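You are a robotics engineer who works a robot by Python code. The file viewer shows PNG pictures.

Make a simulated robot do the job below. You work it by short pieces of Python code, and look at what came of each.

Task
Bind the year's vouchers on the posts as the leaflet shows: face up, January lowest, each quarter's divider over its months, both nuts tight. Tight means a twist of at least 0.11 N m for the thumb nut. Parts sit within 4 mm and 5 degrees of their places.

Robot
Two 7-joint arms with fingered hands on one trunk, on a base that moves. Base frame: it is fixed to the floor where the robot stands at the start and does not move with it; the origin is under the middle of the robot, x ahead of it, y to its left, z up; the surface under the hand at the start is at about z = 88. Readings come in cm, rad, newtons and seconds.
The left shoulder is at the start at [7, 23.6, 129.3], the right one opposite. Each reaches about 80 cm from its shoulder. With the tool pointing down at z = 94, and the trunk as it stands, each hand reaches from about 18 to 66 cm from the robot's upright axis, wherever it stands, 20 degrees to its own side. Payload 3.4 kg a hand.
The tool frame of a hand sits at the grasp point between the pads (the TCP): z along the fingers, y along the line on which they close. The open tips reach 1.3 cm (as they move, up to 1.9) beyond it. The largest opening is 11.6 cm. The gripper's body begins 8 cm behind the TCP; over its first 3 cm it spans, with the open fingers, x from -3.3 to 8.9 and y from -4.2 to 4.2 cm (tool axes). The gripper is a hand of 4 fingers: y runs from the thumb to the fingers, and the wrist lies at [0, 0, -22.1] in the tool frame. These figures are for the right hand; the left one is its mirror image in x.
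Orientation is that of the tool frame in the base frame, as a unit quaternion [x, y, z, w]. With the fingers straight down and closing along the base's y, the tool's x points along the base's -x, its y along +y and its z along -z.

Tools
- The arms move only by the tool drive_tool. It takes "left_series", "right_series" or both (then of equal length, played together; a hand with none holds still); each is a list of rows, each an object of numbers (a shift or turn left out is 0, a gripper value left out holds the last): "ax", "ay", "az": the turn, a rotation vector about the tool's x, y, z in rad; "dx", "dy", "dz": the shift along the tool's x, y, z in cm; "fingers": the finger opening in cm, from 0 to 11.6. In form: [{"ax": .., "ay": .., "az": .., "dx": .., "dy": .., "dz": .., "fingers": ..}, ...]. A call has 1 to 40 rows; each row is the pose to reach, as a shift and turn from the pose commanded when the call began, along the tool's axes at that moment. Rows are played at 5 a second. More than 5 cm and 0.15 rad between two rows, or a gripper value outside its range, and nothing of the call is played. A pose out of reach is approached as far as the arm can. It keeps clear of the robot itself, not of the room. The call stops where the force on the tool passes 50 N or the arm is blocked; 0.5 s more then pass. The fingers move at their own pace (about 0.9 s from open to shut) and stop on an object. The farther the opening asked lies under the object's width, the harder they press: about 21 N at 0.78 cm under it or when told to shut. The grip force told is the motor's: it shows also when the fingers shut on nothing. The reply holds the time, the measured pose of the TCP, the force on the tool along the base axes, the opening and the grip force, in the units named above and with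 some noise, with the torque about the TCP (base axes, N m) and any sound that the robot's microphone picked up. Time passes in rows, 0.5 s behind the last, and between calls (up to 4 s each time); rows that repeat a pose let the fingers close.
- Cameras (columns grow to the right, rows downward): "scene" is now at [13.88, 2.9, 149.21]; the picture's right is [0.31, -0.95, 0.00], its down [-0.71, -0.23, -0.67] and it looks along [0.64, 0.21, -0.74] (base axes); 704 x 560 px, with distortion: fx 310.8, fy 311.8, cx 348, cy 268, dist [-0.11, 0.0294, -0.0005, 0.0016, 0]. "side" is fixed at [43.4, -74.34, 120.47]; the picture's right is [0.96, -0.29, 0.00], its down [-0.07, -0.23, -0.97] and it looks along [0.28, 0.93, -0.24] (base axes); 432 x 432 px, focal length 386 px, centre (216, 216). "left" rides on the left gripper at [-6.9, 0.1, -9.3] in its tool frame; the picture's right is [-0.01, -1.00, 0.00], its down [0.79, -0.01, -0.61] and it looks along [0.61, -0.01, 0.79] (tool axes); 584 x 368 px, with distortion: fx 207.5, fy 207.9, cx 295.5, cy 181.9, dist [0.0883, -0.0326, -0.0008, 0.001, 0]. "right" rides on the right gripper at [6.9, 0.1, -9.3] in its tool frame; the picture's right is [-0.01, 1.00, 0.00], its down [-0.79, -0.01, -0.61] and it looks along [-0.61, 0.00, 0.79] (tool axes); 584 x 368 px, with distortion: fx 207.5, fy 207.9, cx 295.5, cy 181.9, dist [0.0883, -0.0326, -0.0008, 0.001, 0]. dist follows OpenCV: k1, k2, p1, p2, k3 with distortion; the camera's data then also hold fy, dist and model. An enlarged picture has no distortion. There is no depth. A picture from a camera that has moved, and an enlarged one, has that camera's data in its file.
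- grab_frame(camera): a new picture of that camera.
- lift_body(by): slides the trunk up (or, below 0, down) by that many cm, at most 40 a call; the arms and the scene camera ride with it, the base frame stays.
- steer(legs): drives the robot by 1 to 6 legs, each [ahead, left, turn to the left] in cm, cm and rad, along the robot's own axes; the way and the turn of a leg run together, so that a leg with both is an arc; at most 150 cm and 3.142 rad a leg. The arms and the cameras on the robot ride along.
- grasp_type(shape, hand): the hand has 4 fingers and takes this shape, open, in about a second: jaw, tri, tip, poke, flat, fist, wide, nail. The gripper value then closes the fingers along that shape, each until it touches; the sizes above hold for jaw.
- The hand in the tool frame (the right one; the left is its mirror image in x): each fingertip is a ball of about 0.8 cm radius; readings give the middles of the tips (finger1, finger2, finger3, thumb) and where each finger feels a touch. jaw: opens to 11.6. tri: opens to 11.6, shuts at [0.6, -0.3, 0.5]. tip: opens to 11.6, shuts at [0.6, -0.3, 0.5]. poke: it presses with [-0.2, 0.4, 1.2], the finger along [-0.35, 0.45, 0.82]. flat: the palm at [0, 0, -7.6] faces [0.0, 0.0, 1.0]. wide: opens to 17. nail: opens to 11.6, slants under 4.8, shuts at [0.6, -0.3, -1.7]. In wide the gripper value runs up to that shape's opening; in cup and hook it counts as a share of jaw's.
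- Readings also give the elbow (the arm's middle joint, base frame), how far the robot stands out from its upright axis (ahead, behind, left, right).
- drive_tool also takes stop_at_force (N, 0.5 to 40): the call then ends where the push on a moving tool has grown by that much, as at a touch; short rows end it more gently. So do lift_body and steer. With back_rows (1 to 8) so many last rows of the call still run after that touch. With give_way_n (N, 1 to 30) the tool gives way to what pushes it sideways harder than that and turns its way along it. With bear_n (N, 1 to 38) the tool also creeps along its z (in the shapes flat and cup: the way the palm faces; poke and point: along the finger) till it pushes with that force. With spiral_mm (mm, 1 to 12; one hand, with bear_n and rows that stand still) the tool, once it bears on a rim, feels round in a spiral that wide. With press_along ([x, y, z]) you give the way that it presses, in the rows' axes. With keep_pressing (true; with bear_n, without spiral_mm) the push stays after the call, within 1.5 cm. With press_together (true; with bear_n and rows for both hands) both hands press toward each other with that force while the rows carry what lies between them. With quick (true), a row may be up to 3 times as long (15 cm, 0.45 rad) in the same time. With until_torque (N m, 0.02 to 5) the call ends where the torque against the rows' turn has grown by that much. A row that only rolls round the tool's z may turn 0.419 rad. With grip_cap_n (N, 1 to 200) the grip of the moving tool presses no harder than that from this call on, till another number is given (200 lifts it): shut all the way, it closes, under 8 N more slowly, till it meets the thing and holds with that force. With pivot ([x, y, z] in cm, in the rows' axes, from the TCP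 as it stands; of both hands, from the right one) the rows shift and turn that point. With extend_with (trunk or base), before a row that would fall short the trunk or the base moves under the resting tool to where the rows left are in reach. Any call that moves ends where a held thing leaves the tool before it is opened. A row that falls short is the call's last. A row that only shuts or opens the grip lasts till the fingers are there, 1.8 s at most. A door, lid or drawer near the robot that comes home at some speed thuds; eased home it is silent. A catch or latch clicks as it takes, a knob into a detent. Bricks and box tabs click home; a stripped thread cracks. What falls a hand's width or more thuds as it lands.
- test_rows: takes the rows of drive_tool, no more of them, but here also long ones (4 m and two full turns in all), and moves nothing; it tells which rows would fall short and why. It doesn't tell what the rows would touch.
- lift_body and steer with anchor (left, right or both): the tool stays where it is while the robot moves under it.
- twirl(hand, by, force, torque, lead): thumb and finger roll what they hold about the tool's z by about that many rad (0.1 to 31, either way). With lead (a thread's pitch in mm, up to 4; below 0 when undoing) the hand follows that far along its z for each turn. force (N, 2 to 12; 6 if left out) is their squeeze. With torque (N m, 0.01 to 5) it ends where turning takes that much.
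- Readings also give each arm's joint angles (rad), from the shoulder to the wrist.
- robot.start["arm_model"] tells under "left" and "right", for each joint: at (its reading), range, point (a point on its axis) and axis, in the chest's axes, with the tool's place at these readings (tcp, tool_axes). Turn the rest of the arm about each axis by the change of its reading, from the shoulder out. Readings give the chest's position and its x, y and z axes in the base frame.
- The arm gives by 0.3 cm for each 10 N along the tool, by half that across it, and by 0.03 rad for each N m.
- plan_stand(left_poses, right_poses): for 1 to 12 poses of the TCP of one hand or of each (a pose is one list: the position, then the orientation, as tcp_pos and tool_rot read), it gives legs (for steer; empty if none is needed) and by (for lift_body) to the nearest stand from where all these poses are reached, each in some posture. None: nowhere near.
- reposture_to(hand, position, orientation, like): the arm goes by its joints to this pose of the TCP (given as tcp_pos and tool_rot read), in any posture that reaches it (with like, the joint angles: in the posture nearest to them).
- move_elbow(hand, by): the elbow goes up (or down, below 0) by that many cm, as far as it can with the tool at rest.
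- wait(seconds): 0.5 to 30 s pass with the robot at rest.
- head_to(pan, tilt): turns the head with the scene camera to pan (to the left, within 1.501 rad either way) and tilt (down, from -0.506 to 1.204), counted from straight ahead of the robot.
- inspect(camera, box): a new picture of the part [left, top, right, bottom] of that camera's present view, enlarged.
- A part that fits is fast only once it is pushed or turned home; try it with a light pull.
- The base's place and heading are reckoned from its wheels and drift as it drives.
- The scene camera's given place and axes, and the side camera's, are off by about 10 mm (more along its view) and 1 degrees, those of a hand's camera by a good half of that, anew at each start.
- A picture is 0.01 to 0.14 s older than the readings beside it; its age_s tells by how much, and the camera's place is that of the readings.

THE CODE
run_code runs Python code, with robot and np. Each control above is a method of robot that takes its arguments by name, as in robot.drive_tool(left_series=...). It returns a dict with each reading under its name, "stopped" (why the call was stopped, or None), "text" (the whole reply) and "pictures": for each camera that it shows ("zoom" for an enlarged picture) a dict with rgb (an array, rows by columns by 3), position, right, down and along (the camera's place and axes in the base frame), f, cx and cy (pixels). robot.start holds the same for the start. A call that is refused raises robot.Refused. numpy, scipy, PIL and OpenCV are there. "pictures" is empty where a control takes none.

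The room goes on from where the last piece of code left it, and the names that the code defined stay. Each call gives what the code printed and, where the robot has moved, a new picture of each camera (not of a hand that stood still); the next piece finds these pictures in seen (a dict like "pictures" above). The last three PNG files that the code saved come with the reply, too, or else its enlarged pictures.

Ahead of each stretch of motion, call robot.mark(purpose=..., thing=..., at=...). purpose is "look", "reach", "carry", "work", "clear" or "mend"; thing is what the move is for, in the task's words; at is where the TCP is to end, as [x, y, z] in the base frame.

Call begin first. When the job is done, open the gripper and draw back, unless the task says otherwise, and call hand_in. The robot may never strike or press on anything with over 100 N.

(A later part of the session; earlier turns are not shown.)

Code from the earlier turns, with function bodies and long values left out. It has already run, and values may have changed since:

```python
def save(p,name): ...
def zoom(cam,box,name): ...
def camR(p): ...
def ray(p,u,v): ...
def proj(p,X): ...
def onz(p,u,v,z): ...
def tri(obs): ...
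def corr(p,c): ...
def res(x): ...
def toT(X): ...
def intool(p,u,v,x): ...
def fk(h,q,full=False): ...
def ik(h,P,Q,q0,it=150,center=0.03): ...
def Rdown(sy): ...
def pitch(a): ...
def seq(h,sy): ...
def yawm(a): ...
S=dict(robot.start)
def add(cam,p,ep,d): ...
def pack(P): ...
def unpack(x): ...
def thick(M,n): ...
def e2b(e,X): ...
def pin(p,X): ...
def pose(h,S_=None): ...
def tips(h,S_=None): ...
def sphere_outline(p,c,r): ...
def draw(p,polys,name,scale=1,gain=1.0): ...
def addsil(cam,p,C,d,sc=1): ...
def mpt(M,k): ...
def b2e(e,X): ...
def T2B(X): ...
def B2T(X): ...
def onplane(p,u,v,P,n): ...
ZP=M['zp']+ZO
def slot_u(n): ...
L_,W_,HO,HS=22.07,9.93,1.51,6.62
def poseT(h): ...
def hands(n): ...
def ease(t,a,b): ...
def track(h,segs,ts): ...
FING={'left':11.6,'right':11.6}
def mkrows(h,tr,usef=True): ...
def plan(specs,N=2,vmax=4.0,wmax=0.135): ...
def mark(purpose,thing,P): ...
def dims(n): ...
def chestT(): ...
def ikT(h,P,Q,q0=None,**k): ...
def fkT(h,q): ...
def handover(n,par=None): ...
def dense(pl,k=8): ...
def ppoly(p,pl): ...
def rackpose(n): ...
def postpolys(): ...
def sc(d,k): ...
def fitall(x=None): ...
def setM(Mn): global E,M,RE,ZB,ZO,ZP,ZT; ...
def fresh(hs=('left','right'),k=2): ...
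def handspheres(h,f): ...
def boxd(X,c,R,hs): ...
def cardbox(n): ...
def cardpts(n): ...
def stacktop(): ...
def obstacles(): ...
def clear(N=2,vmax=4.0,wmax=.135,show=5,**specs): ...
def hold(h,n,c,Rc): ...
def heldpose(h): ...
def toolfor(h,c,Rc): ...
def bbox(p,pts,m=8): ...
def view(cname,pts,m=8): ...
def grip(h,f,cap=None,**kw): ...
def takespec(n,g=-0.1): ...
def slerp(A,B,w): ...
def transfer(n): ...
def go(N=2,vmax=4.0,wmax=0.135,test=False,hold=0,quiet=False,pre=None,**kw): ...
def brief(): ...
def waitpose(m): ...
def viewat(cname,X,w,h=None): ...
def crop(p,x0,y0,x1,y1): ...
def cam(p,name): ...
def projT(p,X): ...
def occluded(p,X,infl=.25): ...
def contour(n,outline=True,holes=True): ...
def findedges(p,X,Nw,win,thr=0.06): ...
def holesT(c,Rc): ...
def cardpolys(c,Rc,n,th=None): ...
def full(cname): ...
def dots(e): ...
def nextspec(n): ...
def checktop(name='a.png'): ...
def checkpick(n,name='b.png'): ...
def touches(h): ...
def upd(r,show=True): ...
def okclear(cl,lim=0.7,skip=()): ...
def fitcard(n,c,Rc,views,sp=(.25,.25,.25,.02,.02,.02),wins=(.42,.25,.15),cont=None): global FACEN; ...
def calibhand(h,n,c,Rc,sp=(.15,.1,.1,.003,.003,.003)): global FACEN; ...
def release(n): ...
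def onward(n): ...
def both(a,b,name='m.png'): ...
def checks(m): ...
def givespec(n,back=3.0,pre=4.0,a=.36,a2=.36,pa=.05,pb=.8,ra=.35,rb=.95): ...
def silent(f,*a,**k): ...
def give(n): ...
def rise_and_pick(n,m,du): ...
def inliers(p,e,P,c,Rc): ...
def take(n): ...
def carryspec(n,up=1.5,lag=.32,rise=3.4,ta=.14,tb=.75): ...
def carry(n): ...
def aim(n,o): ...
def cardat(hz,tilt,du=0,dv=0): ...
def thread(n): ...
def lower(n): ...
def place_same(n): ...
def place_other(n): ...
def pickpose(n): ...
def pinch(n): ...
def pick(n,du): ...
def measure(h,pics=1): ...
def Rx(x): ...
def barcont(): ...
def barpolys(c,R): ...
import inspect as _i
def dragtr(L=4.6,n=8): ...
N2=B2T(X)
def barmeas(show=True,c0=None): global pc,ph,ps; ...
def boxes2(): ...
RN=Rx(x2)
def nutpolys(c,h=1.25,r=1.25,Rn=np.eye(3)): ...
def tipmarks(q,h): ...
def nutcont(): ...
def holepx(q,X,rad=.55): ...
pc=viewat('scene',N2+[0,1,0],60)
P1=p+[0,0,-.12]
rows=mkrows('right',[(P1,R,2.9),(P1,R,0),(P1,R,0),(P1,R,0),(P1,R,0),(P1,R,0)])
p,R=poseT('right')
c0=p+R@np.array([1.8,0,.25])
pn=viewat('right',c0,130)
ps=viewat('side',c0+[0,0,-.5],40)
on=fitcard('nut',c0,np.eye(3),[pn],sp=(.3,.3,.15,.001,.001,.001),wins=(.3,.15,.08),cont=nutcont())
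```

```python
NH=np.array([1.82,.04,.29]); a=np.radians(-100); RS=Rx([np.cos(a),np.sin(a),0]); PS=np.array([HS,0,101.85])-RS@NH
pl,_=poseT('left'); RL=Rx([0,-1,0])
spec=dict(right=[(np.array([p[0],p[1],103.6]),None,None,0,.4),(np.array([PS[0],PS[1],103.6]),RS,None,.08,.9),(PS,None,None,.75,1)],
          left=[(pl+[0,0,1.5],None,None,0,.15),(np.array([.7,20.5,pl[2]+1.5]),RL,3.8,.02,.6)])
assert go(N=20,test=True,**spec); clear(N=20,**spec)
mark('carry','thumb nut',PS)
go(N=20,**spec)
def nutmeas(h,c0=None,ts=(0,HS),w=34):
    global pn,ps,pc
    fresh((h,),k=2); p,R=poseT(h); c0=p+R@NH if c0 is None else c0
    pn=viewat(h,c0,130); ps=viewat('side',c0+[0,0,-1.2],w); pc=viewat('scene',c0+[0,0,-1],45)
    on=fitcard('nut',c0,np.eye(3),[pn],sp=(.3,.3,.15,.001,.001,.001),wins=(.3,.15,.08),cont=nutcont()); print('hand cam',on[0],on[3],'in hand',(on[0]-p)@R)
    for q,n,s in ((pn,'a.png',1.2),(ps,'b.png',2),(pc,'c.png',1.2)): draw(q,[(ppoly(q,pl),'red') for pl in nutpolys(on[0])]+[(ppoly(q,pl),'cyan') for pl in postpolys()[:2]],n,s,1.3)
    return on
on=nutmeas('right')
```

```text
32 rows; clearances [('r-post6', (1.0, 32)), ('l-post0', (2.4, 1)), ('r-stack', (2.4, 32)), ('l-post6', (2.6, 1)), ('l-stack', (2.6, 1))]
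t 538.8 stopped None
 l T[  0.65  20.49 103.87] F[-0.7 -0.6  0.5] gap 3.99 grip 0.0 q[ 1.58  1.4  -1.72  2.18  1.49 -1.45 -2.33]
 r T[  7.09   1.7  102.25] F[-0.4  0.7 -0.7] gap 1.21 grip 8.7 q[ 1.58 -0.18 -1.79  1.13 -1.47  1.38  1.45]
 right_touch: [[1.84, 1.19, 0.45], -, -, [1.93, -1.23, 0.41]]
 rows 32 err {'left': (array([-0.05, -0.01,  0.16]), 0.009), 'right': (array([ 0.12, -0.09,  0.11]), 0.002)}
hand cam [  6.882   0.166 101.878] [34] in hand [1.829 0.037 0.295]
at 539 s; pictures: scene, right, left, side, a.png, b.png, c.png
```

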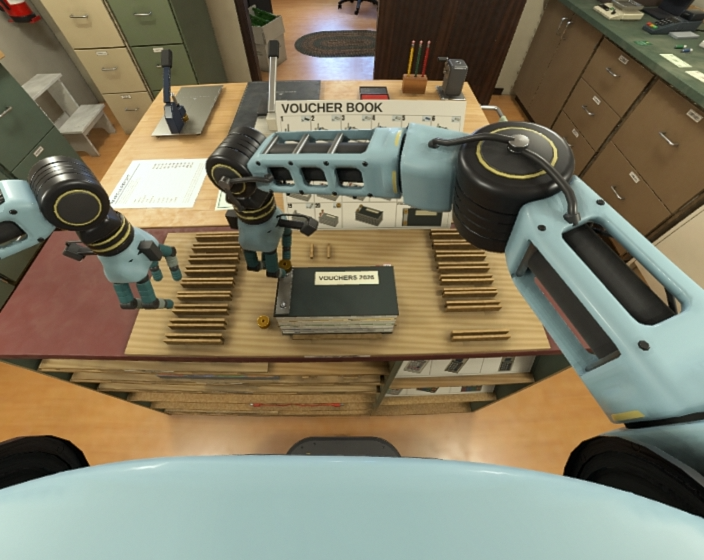

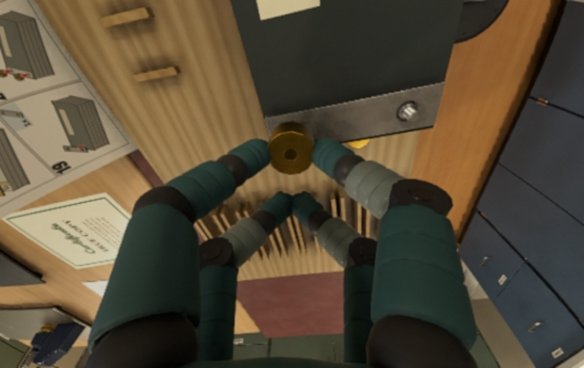

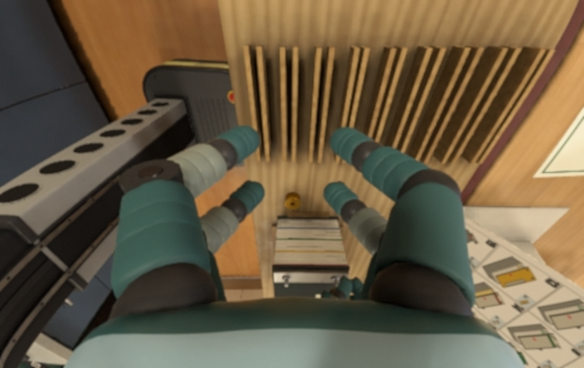

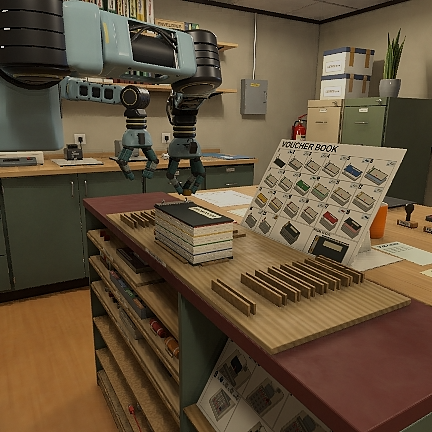

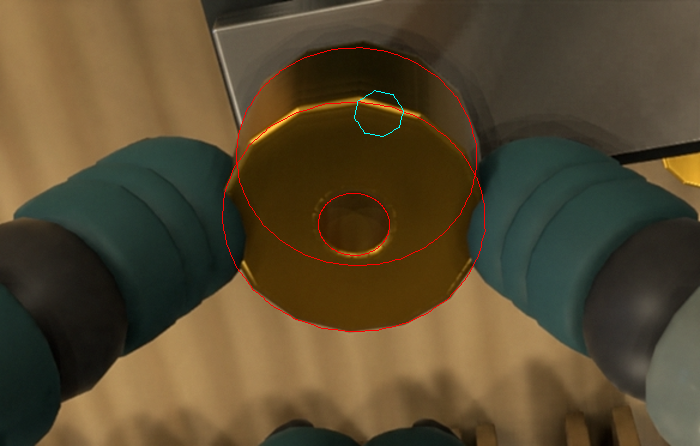

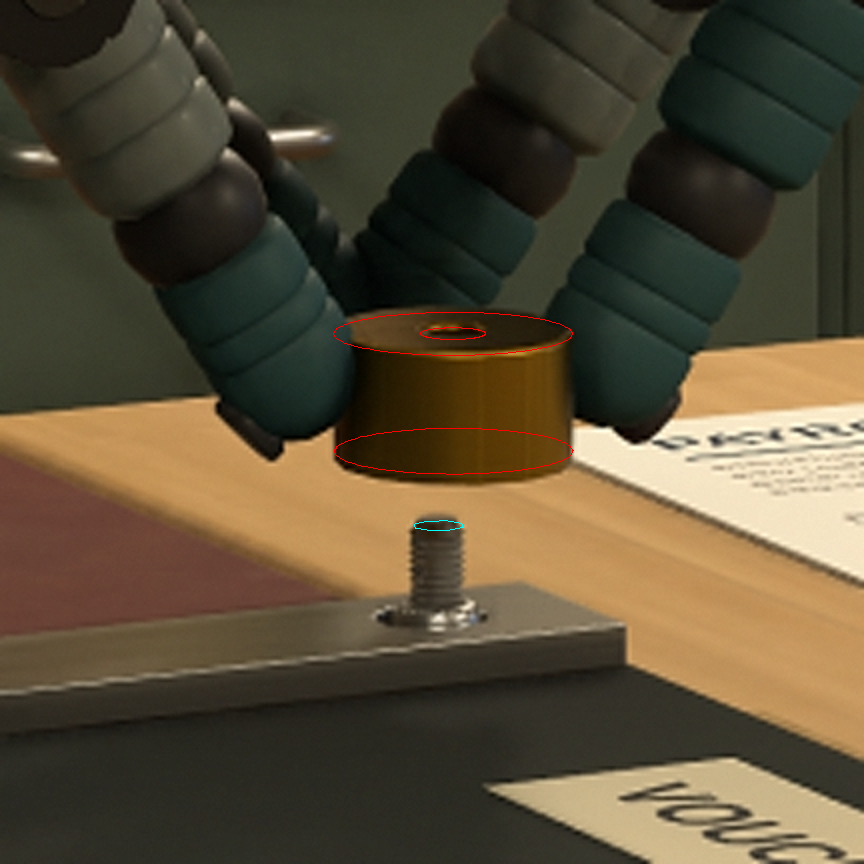

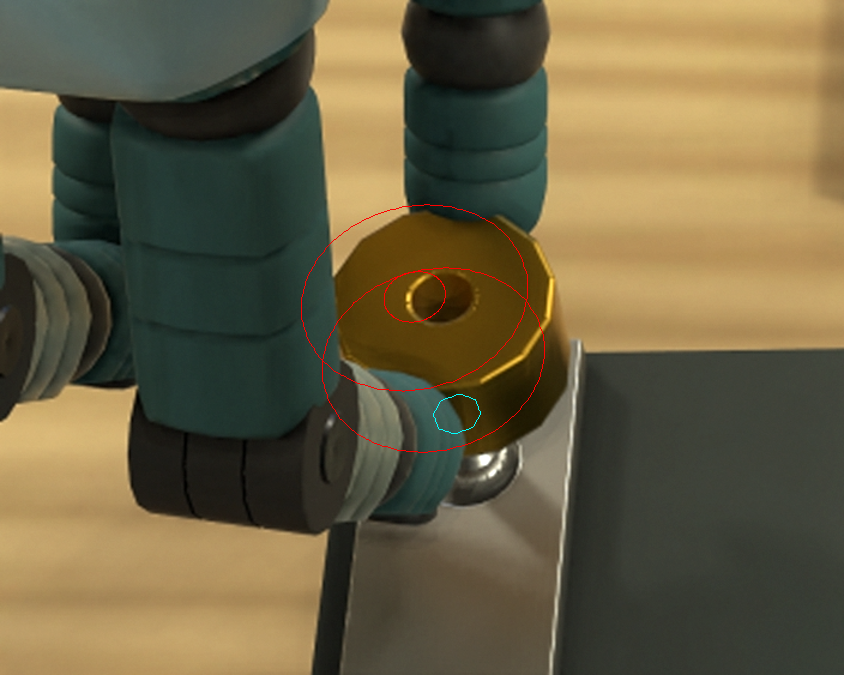

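```python
X,e=tri([(ps,454/2-.25,330/2-.25),(pc,442.5/1.2,297.5/1.2)]); X=B2T(X); print(X,e)
p1c=viewat('scene',np.array([0,0,ZP]),30); draw(p1c,[(ppoly(p1c,pl),'cyan') for pl in postpolys()[:2]],'a.png',1,1.2)
print(S['text'].split('right joints allow')[1].split('\n')[0])
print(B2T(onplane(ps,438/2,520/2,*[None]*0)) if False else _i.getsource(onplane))
```

```text
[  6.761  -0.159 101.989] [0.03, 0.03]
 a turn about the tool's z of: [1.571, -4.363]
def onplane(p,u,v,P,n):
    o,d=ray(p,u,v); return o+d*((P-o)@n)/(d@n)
at 539 s; pictures: a.png
```

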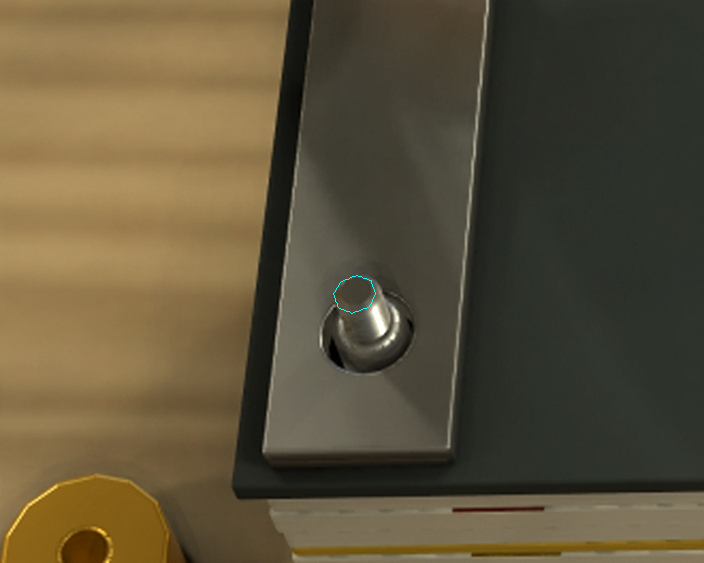

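```python
p,R=poseT('right'); d=np.array([HS,0,101.47])-X
mark('carry','thumb nut',p+d)
go(N=3,right=[(p+[d[0],d[1],0],None,None,0,.67),(p+d,None,None,0,1)],stop_at_force=2)
on=nutmeas('right')
def nutworld(c0):
    o=fitcard('nut',c0,np.eye(3),[ps,pc],sp=(.3,.3,.2,.001,.001,.001),wins=(.25,.15,.08),cont=nutcont()); print('world',o[0],o[3],round(o[4],3))
    for q,n,s in ((ps,'b.png',2),(pc,'c.png',1.2)): draw(q,[(ppoly(q,pl),'red') for pl in nutpolys(o[0],1.36)]+[(ppoly(q,pl),'cyan') for pl in postpolys()[:2]],n,s,1.3)
    return o[0]
X=nutworld(np.array([HS,0,101.47]))
```

```text
t 540.0 stopped None
 l T[  0.66  20.5  103.87] F[ 0.1 -0.4 -0.5] gap 3.99 grip 0.0 q[ 1.58  1.4  -1.72  2.18  1.49 -1.45 -2.33]
 r T[  6.89   1.95 101.55] F[ 0.8  0.2 -0.8] gap 1.21 grip 8.3 q[ 1.57 -0.18 -1.79  1.12 -1.48  1.37  1.45]
 right_touch: [[1.82, 1.17, 0.36], -, -, [1.82, -1.25, 0.47]]
 rows 3 err {'right': (array([-0.21, -0.17, -0.1 ]), 0.001)}
hand cam [  6.615   0.181 101.245] [34] in hand [1.828 0.042 0.296]
world [  6.595   0.048 101.415] [9, 28] 0.014
at 540 s; pictures: scene, right, side, a.png, b.png, c.png
```

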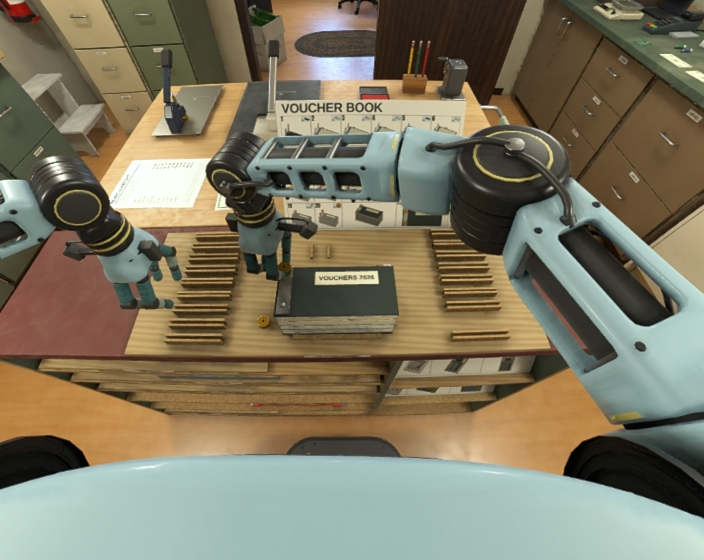

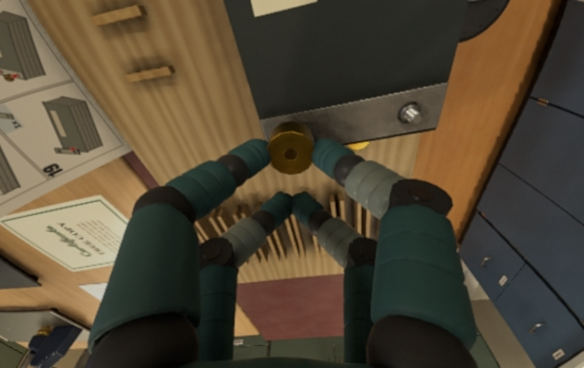

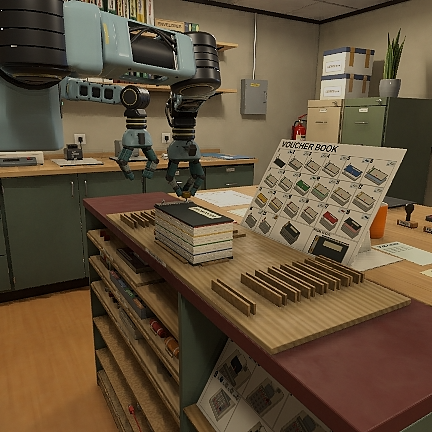

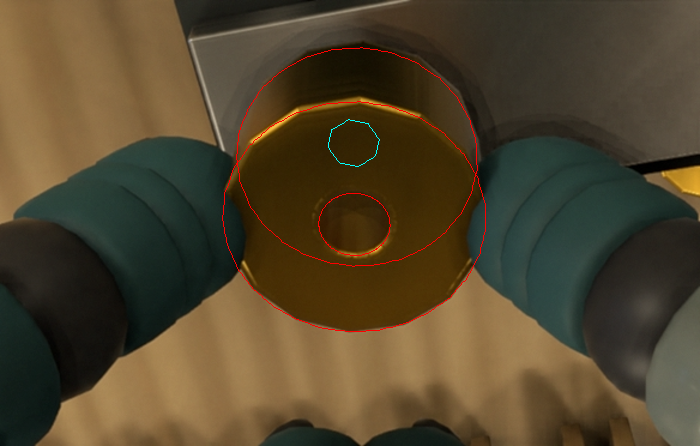

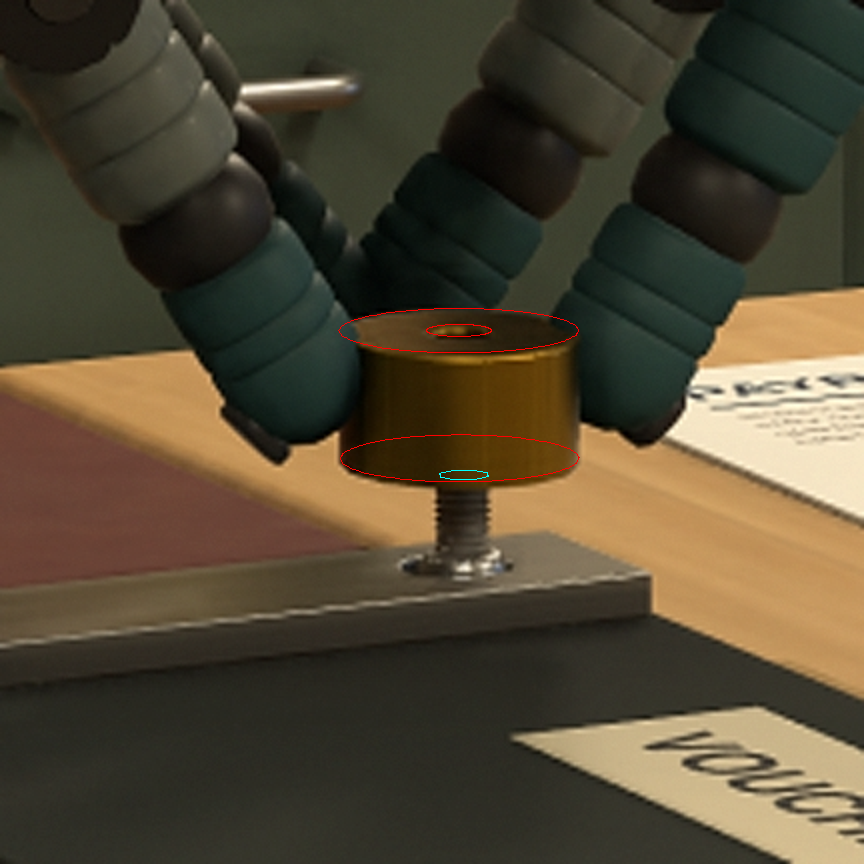

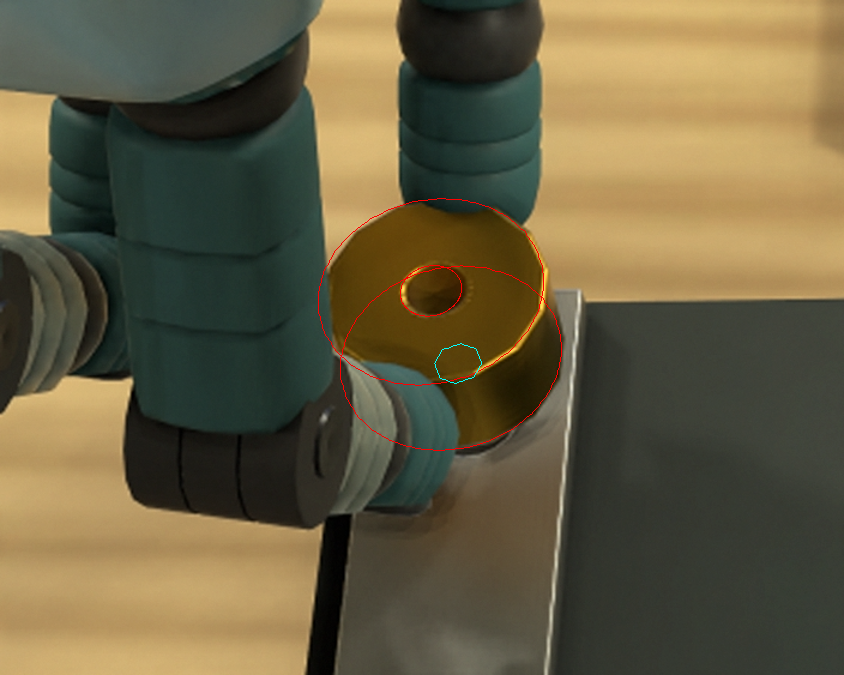

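```python
p,R=poseT('right'); P1=p+[.015,-.025,-.12]
mark('carry','thumb nut',P1+[0,0,-.2])
rows=mkrows('right',[(P1,R,0)]*6,False)
r=upd(robot.drive_tool(right_series=rows,bear_n=2),False); brief()
on=nutmeas('right'); X=nutworld(on[0]+[0,-.1,.1])
```

```text
t 541.8 stopped None
 l T[  0.65  20.51 103.87] F[ 0.3 -0.7 -0.5] gap 3.99 grip 0.0 q[ 1.58  1.4  -1.72  2.18  1.49 -1.45 -2.33]
 r T[  6.92   1.8  100.96] F[-0.4  0.3 -1.7] gap 1.21 grip 8.1 q[ 1.56 -0.18 -1.8   1.12 -1.48  1.36  1.45]
 left_mean force: [0.24, 0.14, -0.11] | right_mean force: [-0.02, 0.17, -0.87] | right_touch: [[1.8, 1.17, 0.39], -, -, [1.84, -1.22, 0.53]]
hand cam [  6.654   0.113 100.701] [34] in hand [1.821 0.037 0.323]
world [  6.637   0.043 100.824] [7, 23] 0.017
at 542 s; pictures: scene, right, side, a.png, b.png, c.png
```

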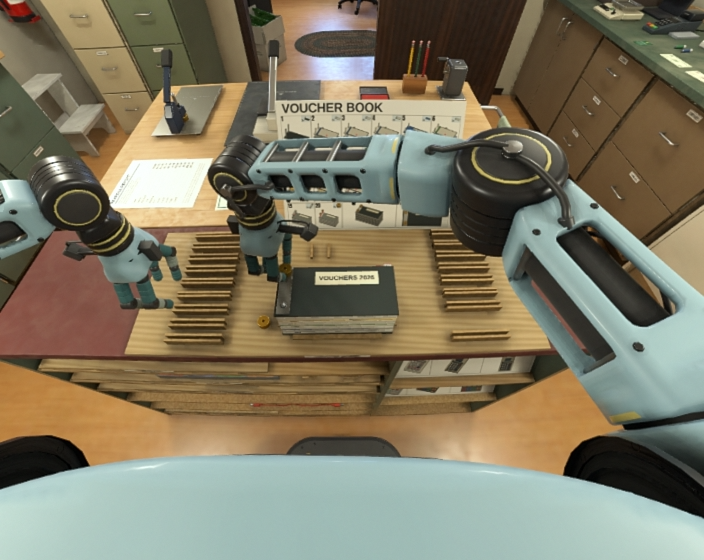

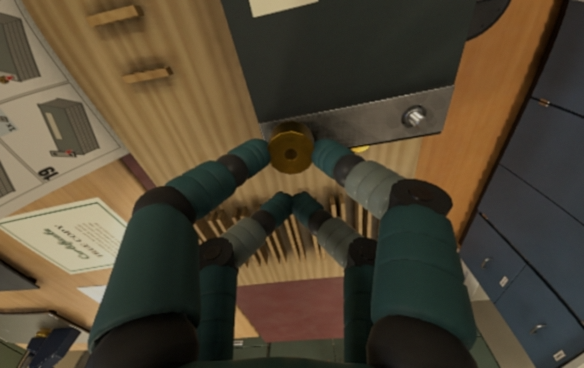

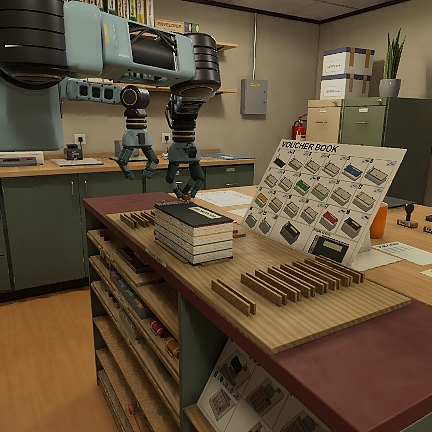

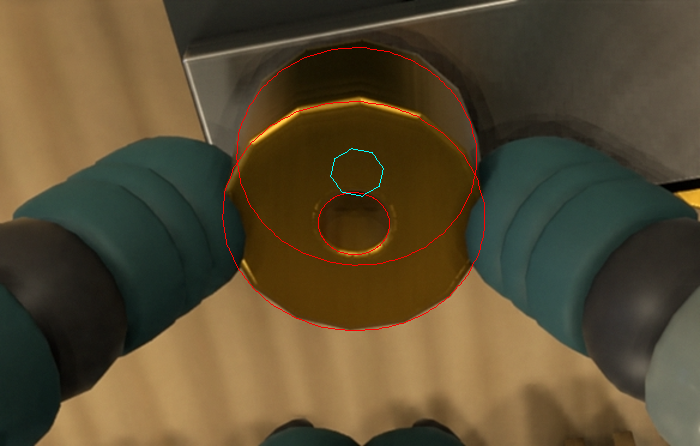

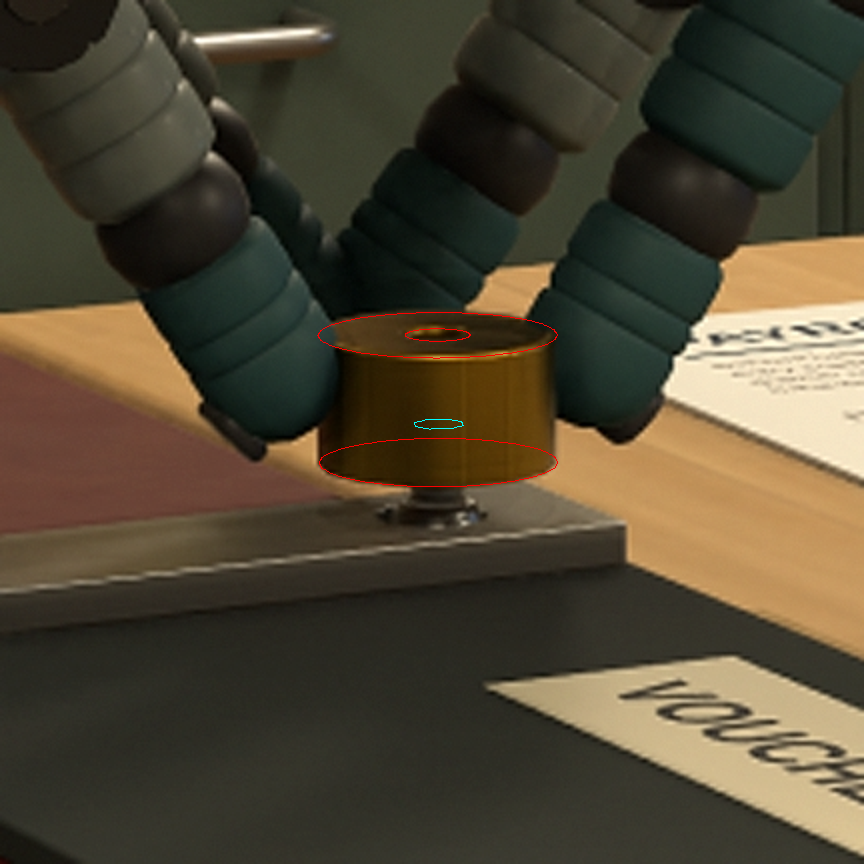

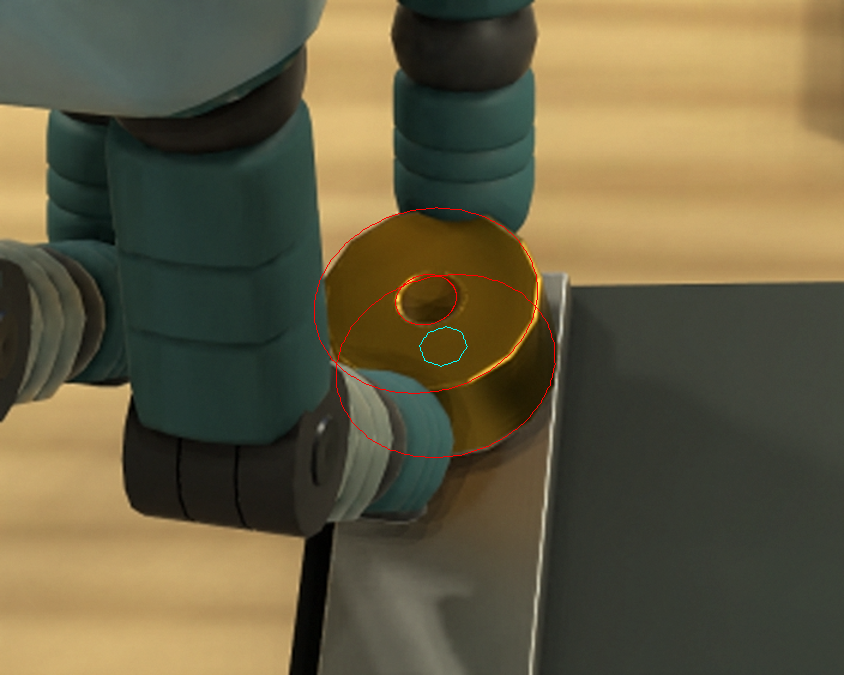

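```python
p,R=poseT('right'); P1=p+[0,-.01,0]
rows=mkrows('right',[(P1,R,0)]*7,False)
r=upd(robot.drive_tool(right_series=rows,bear_n=2),False); brief(); print(S['right_wrist_torque'])
on=nutmeas('right'); X=nutworld(on[0]+[0,-.1,.1])
```

```text
t 543.4 stopped None
 l T[  0.61  20.49 103.82] F[ 0.1 -0.7  0.1] gap 3.99 grip 0.0 q[ 1.57  1.4  -1.72  2.18  1.49 -1.44 -2.33]
 r T[  6.87   1.93 100.92] F[-0.8 -0.9  2. ] gap 1.21 grip 8.6 q[ 1.56 -0.19 -1.8   1.11 -1.48  1.36  1.45]
 left_mean force: [-0.15, 0.22, -0.15] | right_mean force: [-1.01, -0.29, 1.87] | right_touch: [[1.76, 1.23, 0.46], -, -, [1.84, -1.17, 0.48]]
[-0.05, -0.04, 0.01]
hand cam [  6.547   0.167 100.791] [34] in hand [1.802 0.048 0.298]
world [  6.599   0.035 100.884] [5, 22] 0.016
at 543 s; pictures: scene, side, a.png, b.png, c.png
```

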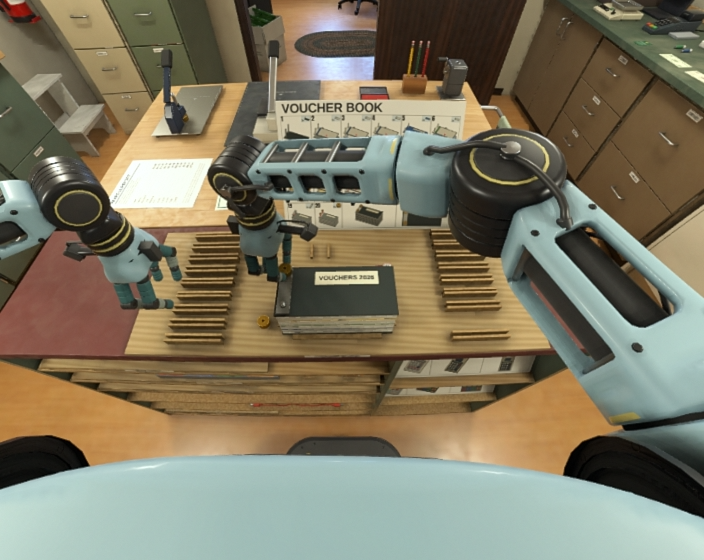

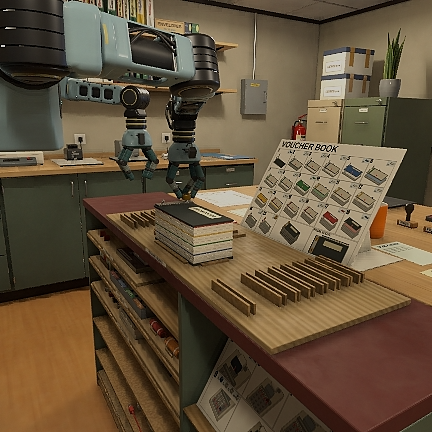

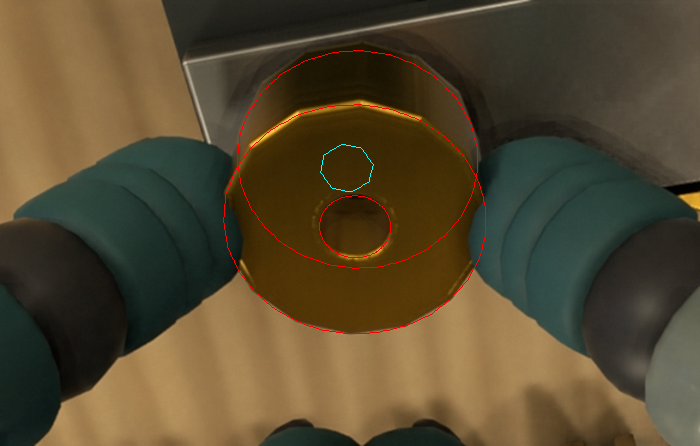

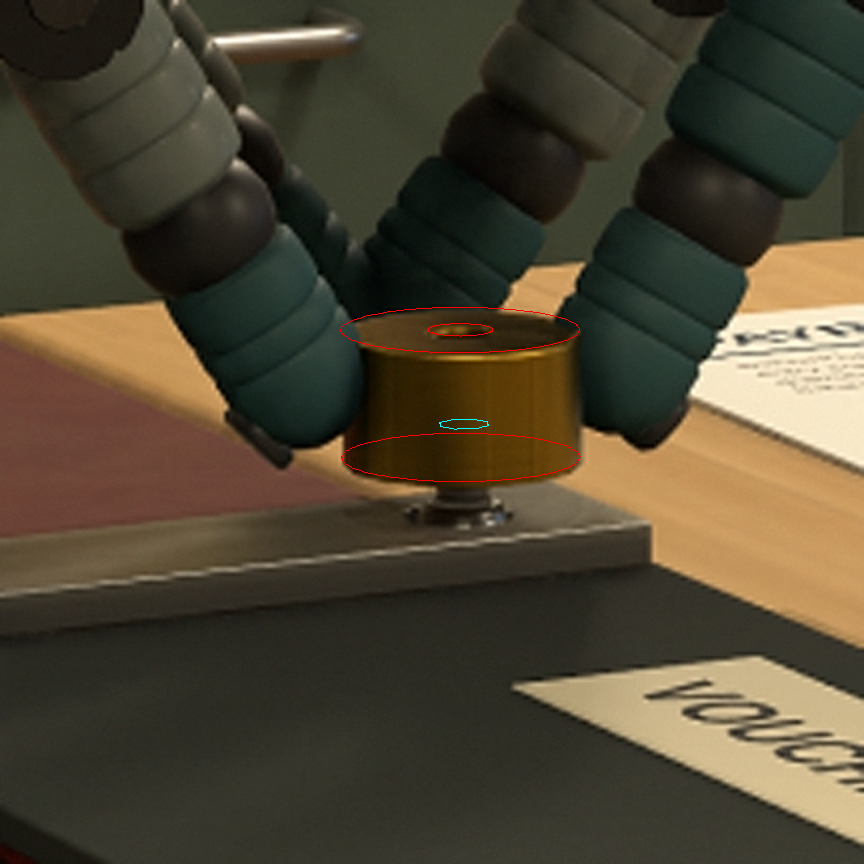

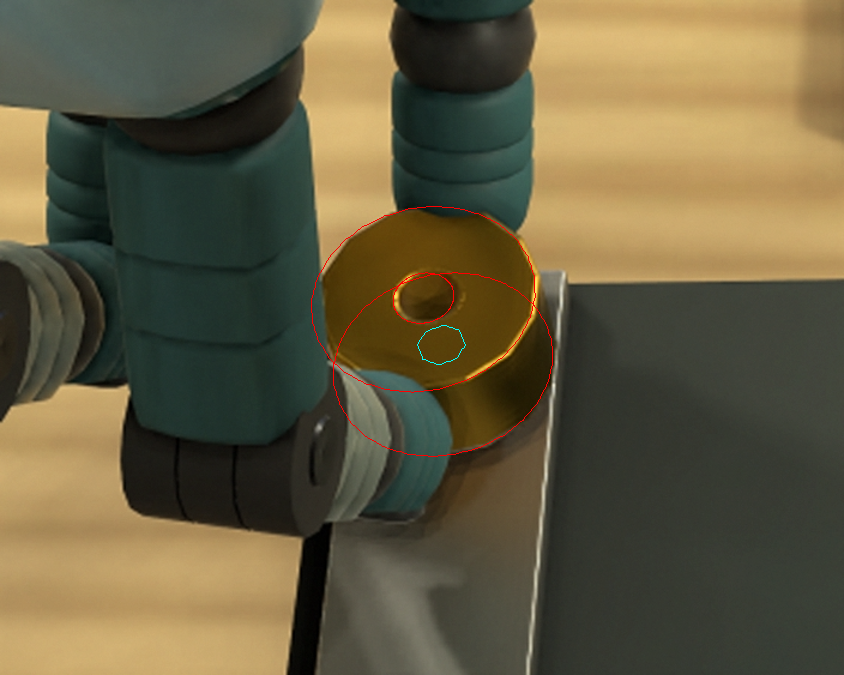

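```python
def nutaz(q,c):
    # phase of the 14 corners from the silhouette of the top face
    import cv2
    g=cv2.GaussianBlur(np.asarray(q['rgb']).astype(np.float32),(0,0),1.0); t=np.linspace(0,2*np.pi,280,endpoint=False); rr=np.linspace(1.05,1.4,36)
    P=(c+np.stack([np.outer(np.cos(t),rr),np.outer(np.sin(t),rr),np.zeros((280,36))],-1)).reshape(-1,3); uv=projT(q,P).astype(np.float32).reshape(280,36,2)
    im=cv2.remap(g,uv[...,0],uv[...,1],cv2.INTER_LINEAR); d=np.linalg.norm(np.gradient(im,axis=1),axis=2); re=(d**3@rr)/(d**3).sum(1)
    from scipy.ndimage import median_filter
    re=np.clip(re-median_filter(re,21,mode='wrap'),-.03,.03); z=(re*np.exp(14j*t)).mean(); return round(np.degrees(np.angle(z)/14),1),round(abs(z)*1000,1)
print('before',nutaz(pc,X),nutaz(pn,on[0]))
mark('work','thumb nut',poseT('right')[0])
def short(r): print('\n'.join(l for l in r['text'].split('\n') if not l.startswith(('left','chest','head','robot x','stands','trunk','right_elbow','right_tcp','right_tool'))))
r=upd(robot.twirl(hand='right',by=.3,force=6,torque=.14,lead=1.0),False); short(r); print(poseT('right')[0],np.degrees(np.arctan2(*poseT('right')[1][[1,0],0])))
on=nutmeas('right'); X=nutworld(np.array([HS,0,100.85])); print('after',nutaz(pc,X),nutaz(pn,on[0]))
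```

```text
before (np.float64(5.9), np.float64(1.9)) (np.float64(-0.5), np.float64(5.3))
t: 548.6
right_ft_force: [1.0, -0.2, -0.3]
right_mean force: [2.16, 0.04, 0.89]
right_wrist_torque: [0.0, 0.02, 0.05]
right_finger_gap: 1.96
right_finger_force: 0.1
right_shape: tip
right_fingertips: [[1.92, 1.58, 0.37], [-1.95, 0.9, 0.5], [-1.91, -0.95, 0.5], [1.8, -2.33, 0.43]]
right_touch: [-, -, -, [1.91, -1.62, 0.42]]
right_joint angles: [1.559, -0.185, -1.806, 1.112, -1.473, 1.354, 1.745]
fingers rolled: 0.297
strokes: 1
[  7.142   1.77  100.97 ] -117.16535693385131
hand cam [  6.6     0.272 100.599] [29] in hand [ 1.709 -0.29   0.321]
world [  6.598   0.007 100.875] [13, 47] 0.032
after (np.float64(9.5), np.float64(4.4)) (np.float64(12.7), np.float64(3.2))
at 549 s; pictures: scene, right, side, a.png, b.png, c.png
```

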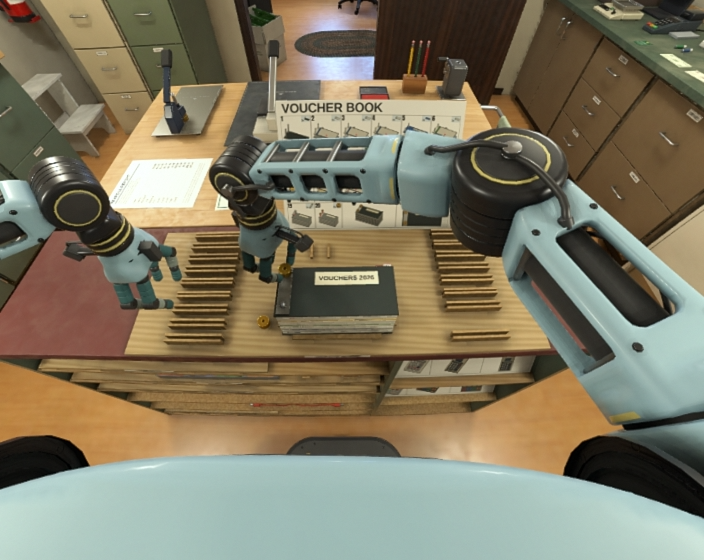

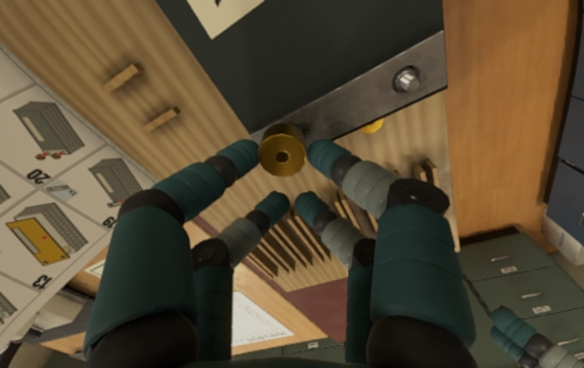

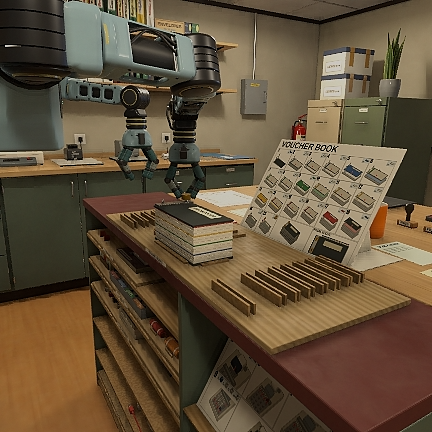

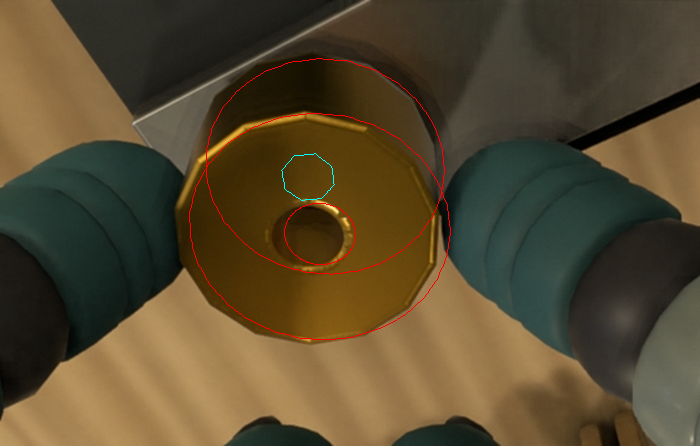

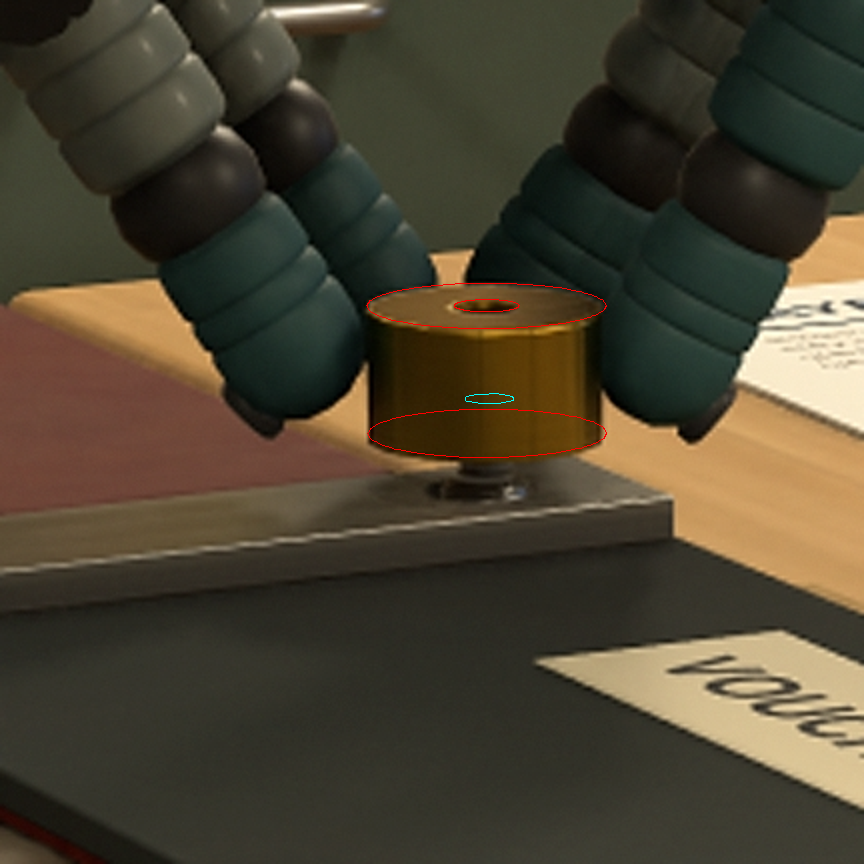

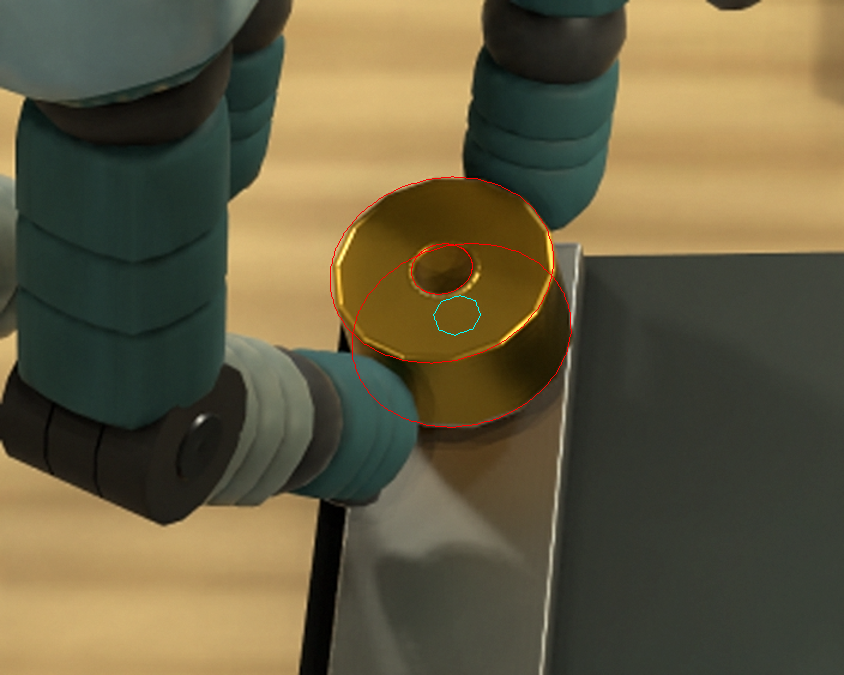

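```python
def rz(t): return np.array([[np.cos(t),-np.sin(t)],[np.sin(t),np.cos(t)]])
def angles(total,step):
    # eased ramp with a top step
    n=int(np.ceil(abs(total)/step))+2; w=np.ones(n); w[0]=w[-1]=.33; w[1]=w[-2]=.72
    while abs(total)*w.max()/w.sum()>step: w=np.insert(w,2,1.)
    return total*np.cumsum(w)/w.sum()
def allow(h): return [float(x) for x in S[h+" joints allow a turn about the tool's z of"]] if h+" joints allow a turn about the tool's z of" in S else None
def backrows(n,total,xt,dz=0,gap=3.5,inset=.55,step=.41):
    n=np.array(n,float); rows=[dict(dx=0,dy=n[1]*.7,dz=0,az=0,fingers=gap)]; th=angles(total,step); K=len(th)
    for i,t in enumerate(th):
        s=(i+1)/K; w=ease(s,0,.25)*(1-ease(s,.7,1)); x=(n[0]+(xt-n[0])*ease(s,0,.5))*(1-inset*w)
        d=n-rz(t)@np.array([x,0]); rows.append(dict(dx=d[0],dy=d[1],dz=dz*ease(s,0,.6),az=t,fingers=gap))
    return [{k:round(float(v),4) for k,v in r.items()} for r in rows]
print([k for k in S if 'allow' in k], S['right_joint angles'])
rows=backrows((1.72,-.36),-4.55,1.84,dz=-.05); print(len(rows)); print(robot.test_rows(right_series=rows)['text'][:200])
mark('work','thumb nut',poseT('right')[0])
try:
    r=upd(robot.drive_tool(right_series=rows),False)
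except robot.Refused as ex:
    print('refused',ex)
else:
    FING['right']=3.5; brief(); print(r['text'].split('right joints allow')[1].split('\n')[0] if 'right joints allow' in r['text'] else '')
    on=nutmeas('right')
```

```text
["right joints allow a turn about the tool's z of", "left joints allow a turn about the tool's z of"] [1.559, -0.185, -1.806, 1.112, -1.473, 1.354, 1.745]
15
every row is in reach
right fingertips at the last pose, as now bent (base frame): [[64.8, 26.2, 100.6], [68.0, 24.1, 100.5], [67.3, 22.5, 100.5], [63.4, 22.6, 100.6]]
refused row 3 steps farther than a row can; nothing moved
at 549 s; pictures: scene, side
```

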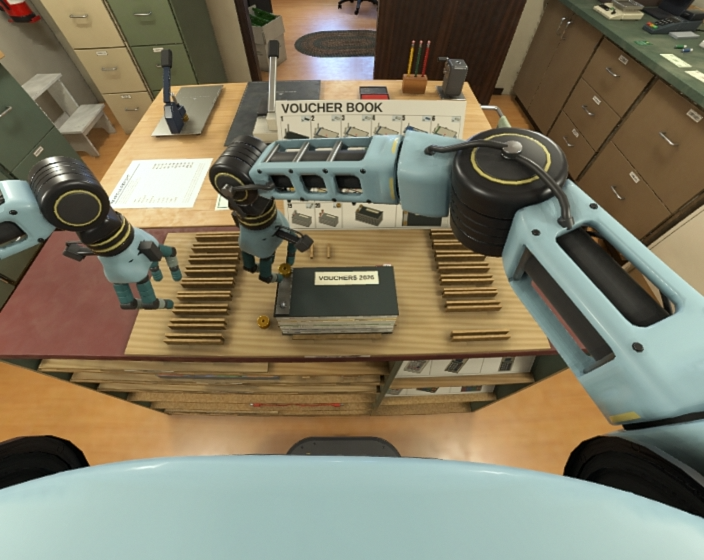

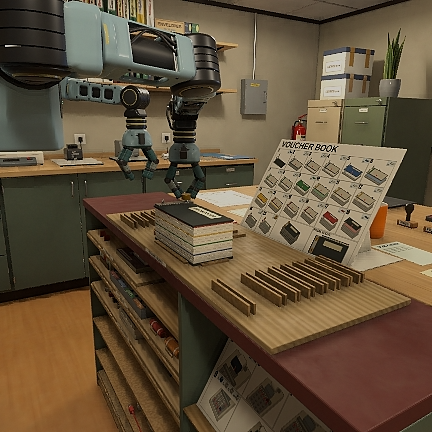

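```python
rows=backrows((1.72,-.36),-4.55,1.84,dz=-.05,step=.38)
r=upd(robot.drive_tool(right_series=rows,quick=True),False)
FING['right']=3.5; brief(); print(allow('right'))
on=nutmeas('right')
```

```text
t 552.1 stopped None
 l T[  0.62  20.5  103.84] F[-0.6 -0.1 -1.4] gap 3.99 grip 0.0 q[ 1.58  1.4  -1.72  2.18  1.49 -1.44 -2.33]
 r T[  8.03  -0.9  100.92] F[ 0.6 -0.6  0. ] gap 3.42 grip 0.1 q[ 1.52 -0.09 -1.75  1.18 -1.54  1.4  -2.83]
[5.76, -0.175]
hand cam [  6.724  -0.15  100.437] [57] in hand [ 1.443 -0.129  0.42 ]
at 552 s; pictures: scene, right, side, a.png, b.png, c.png
```

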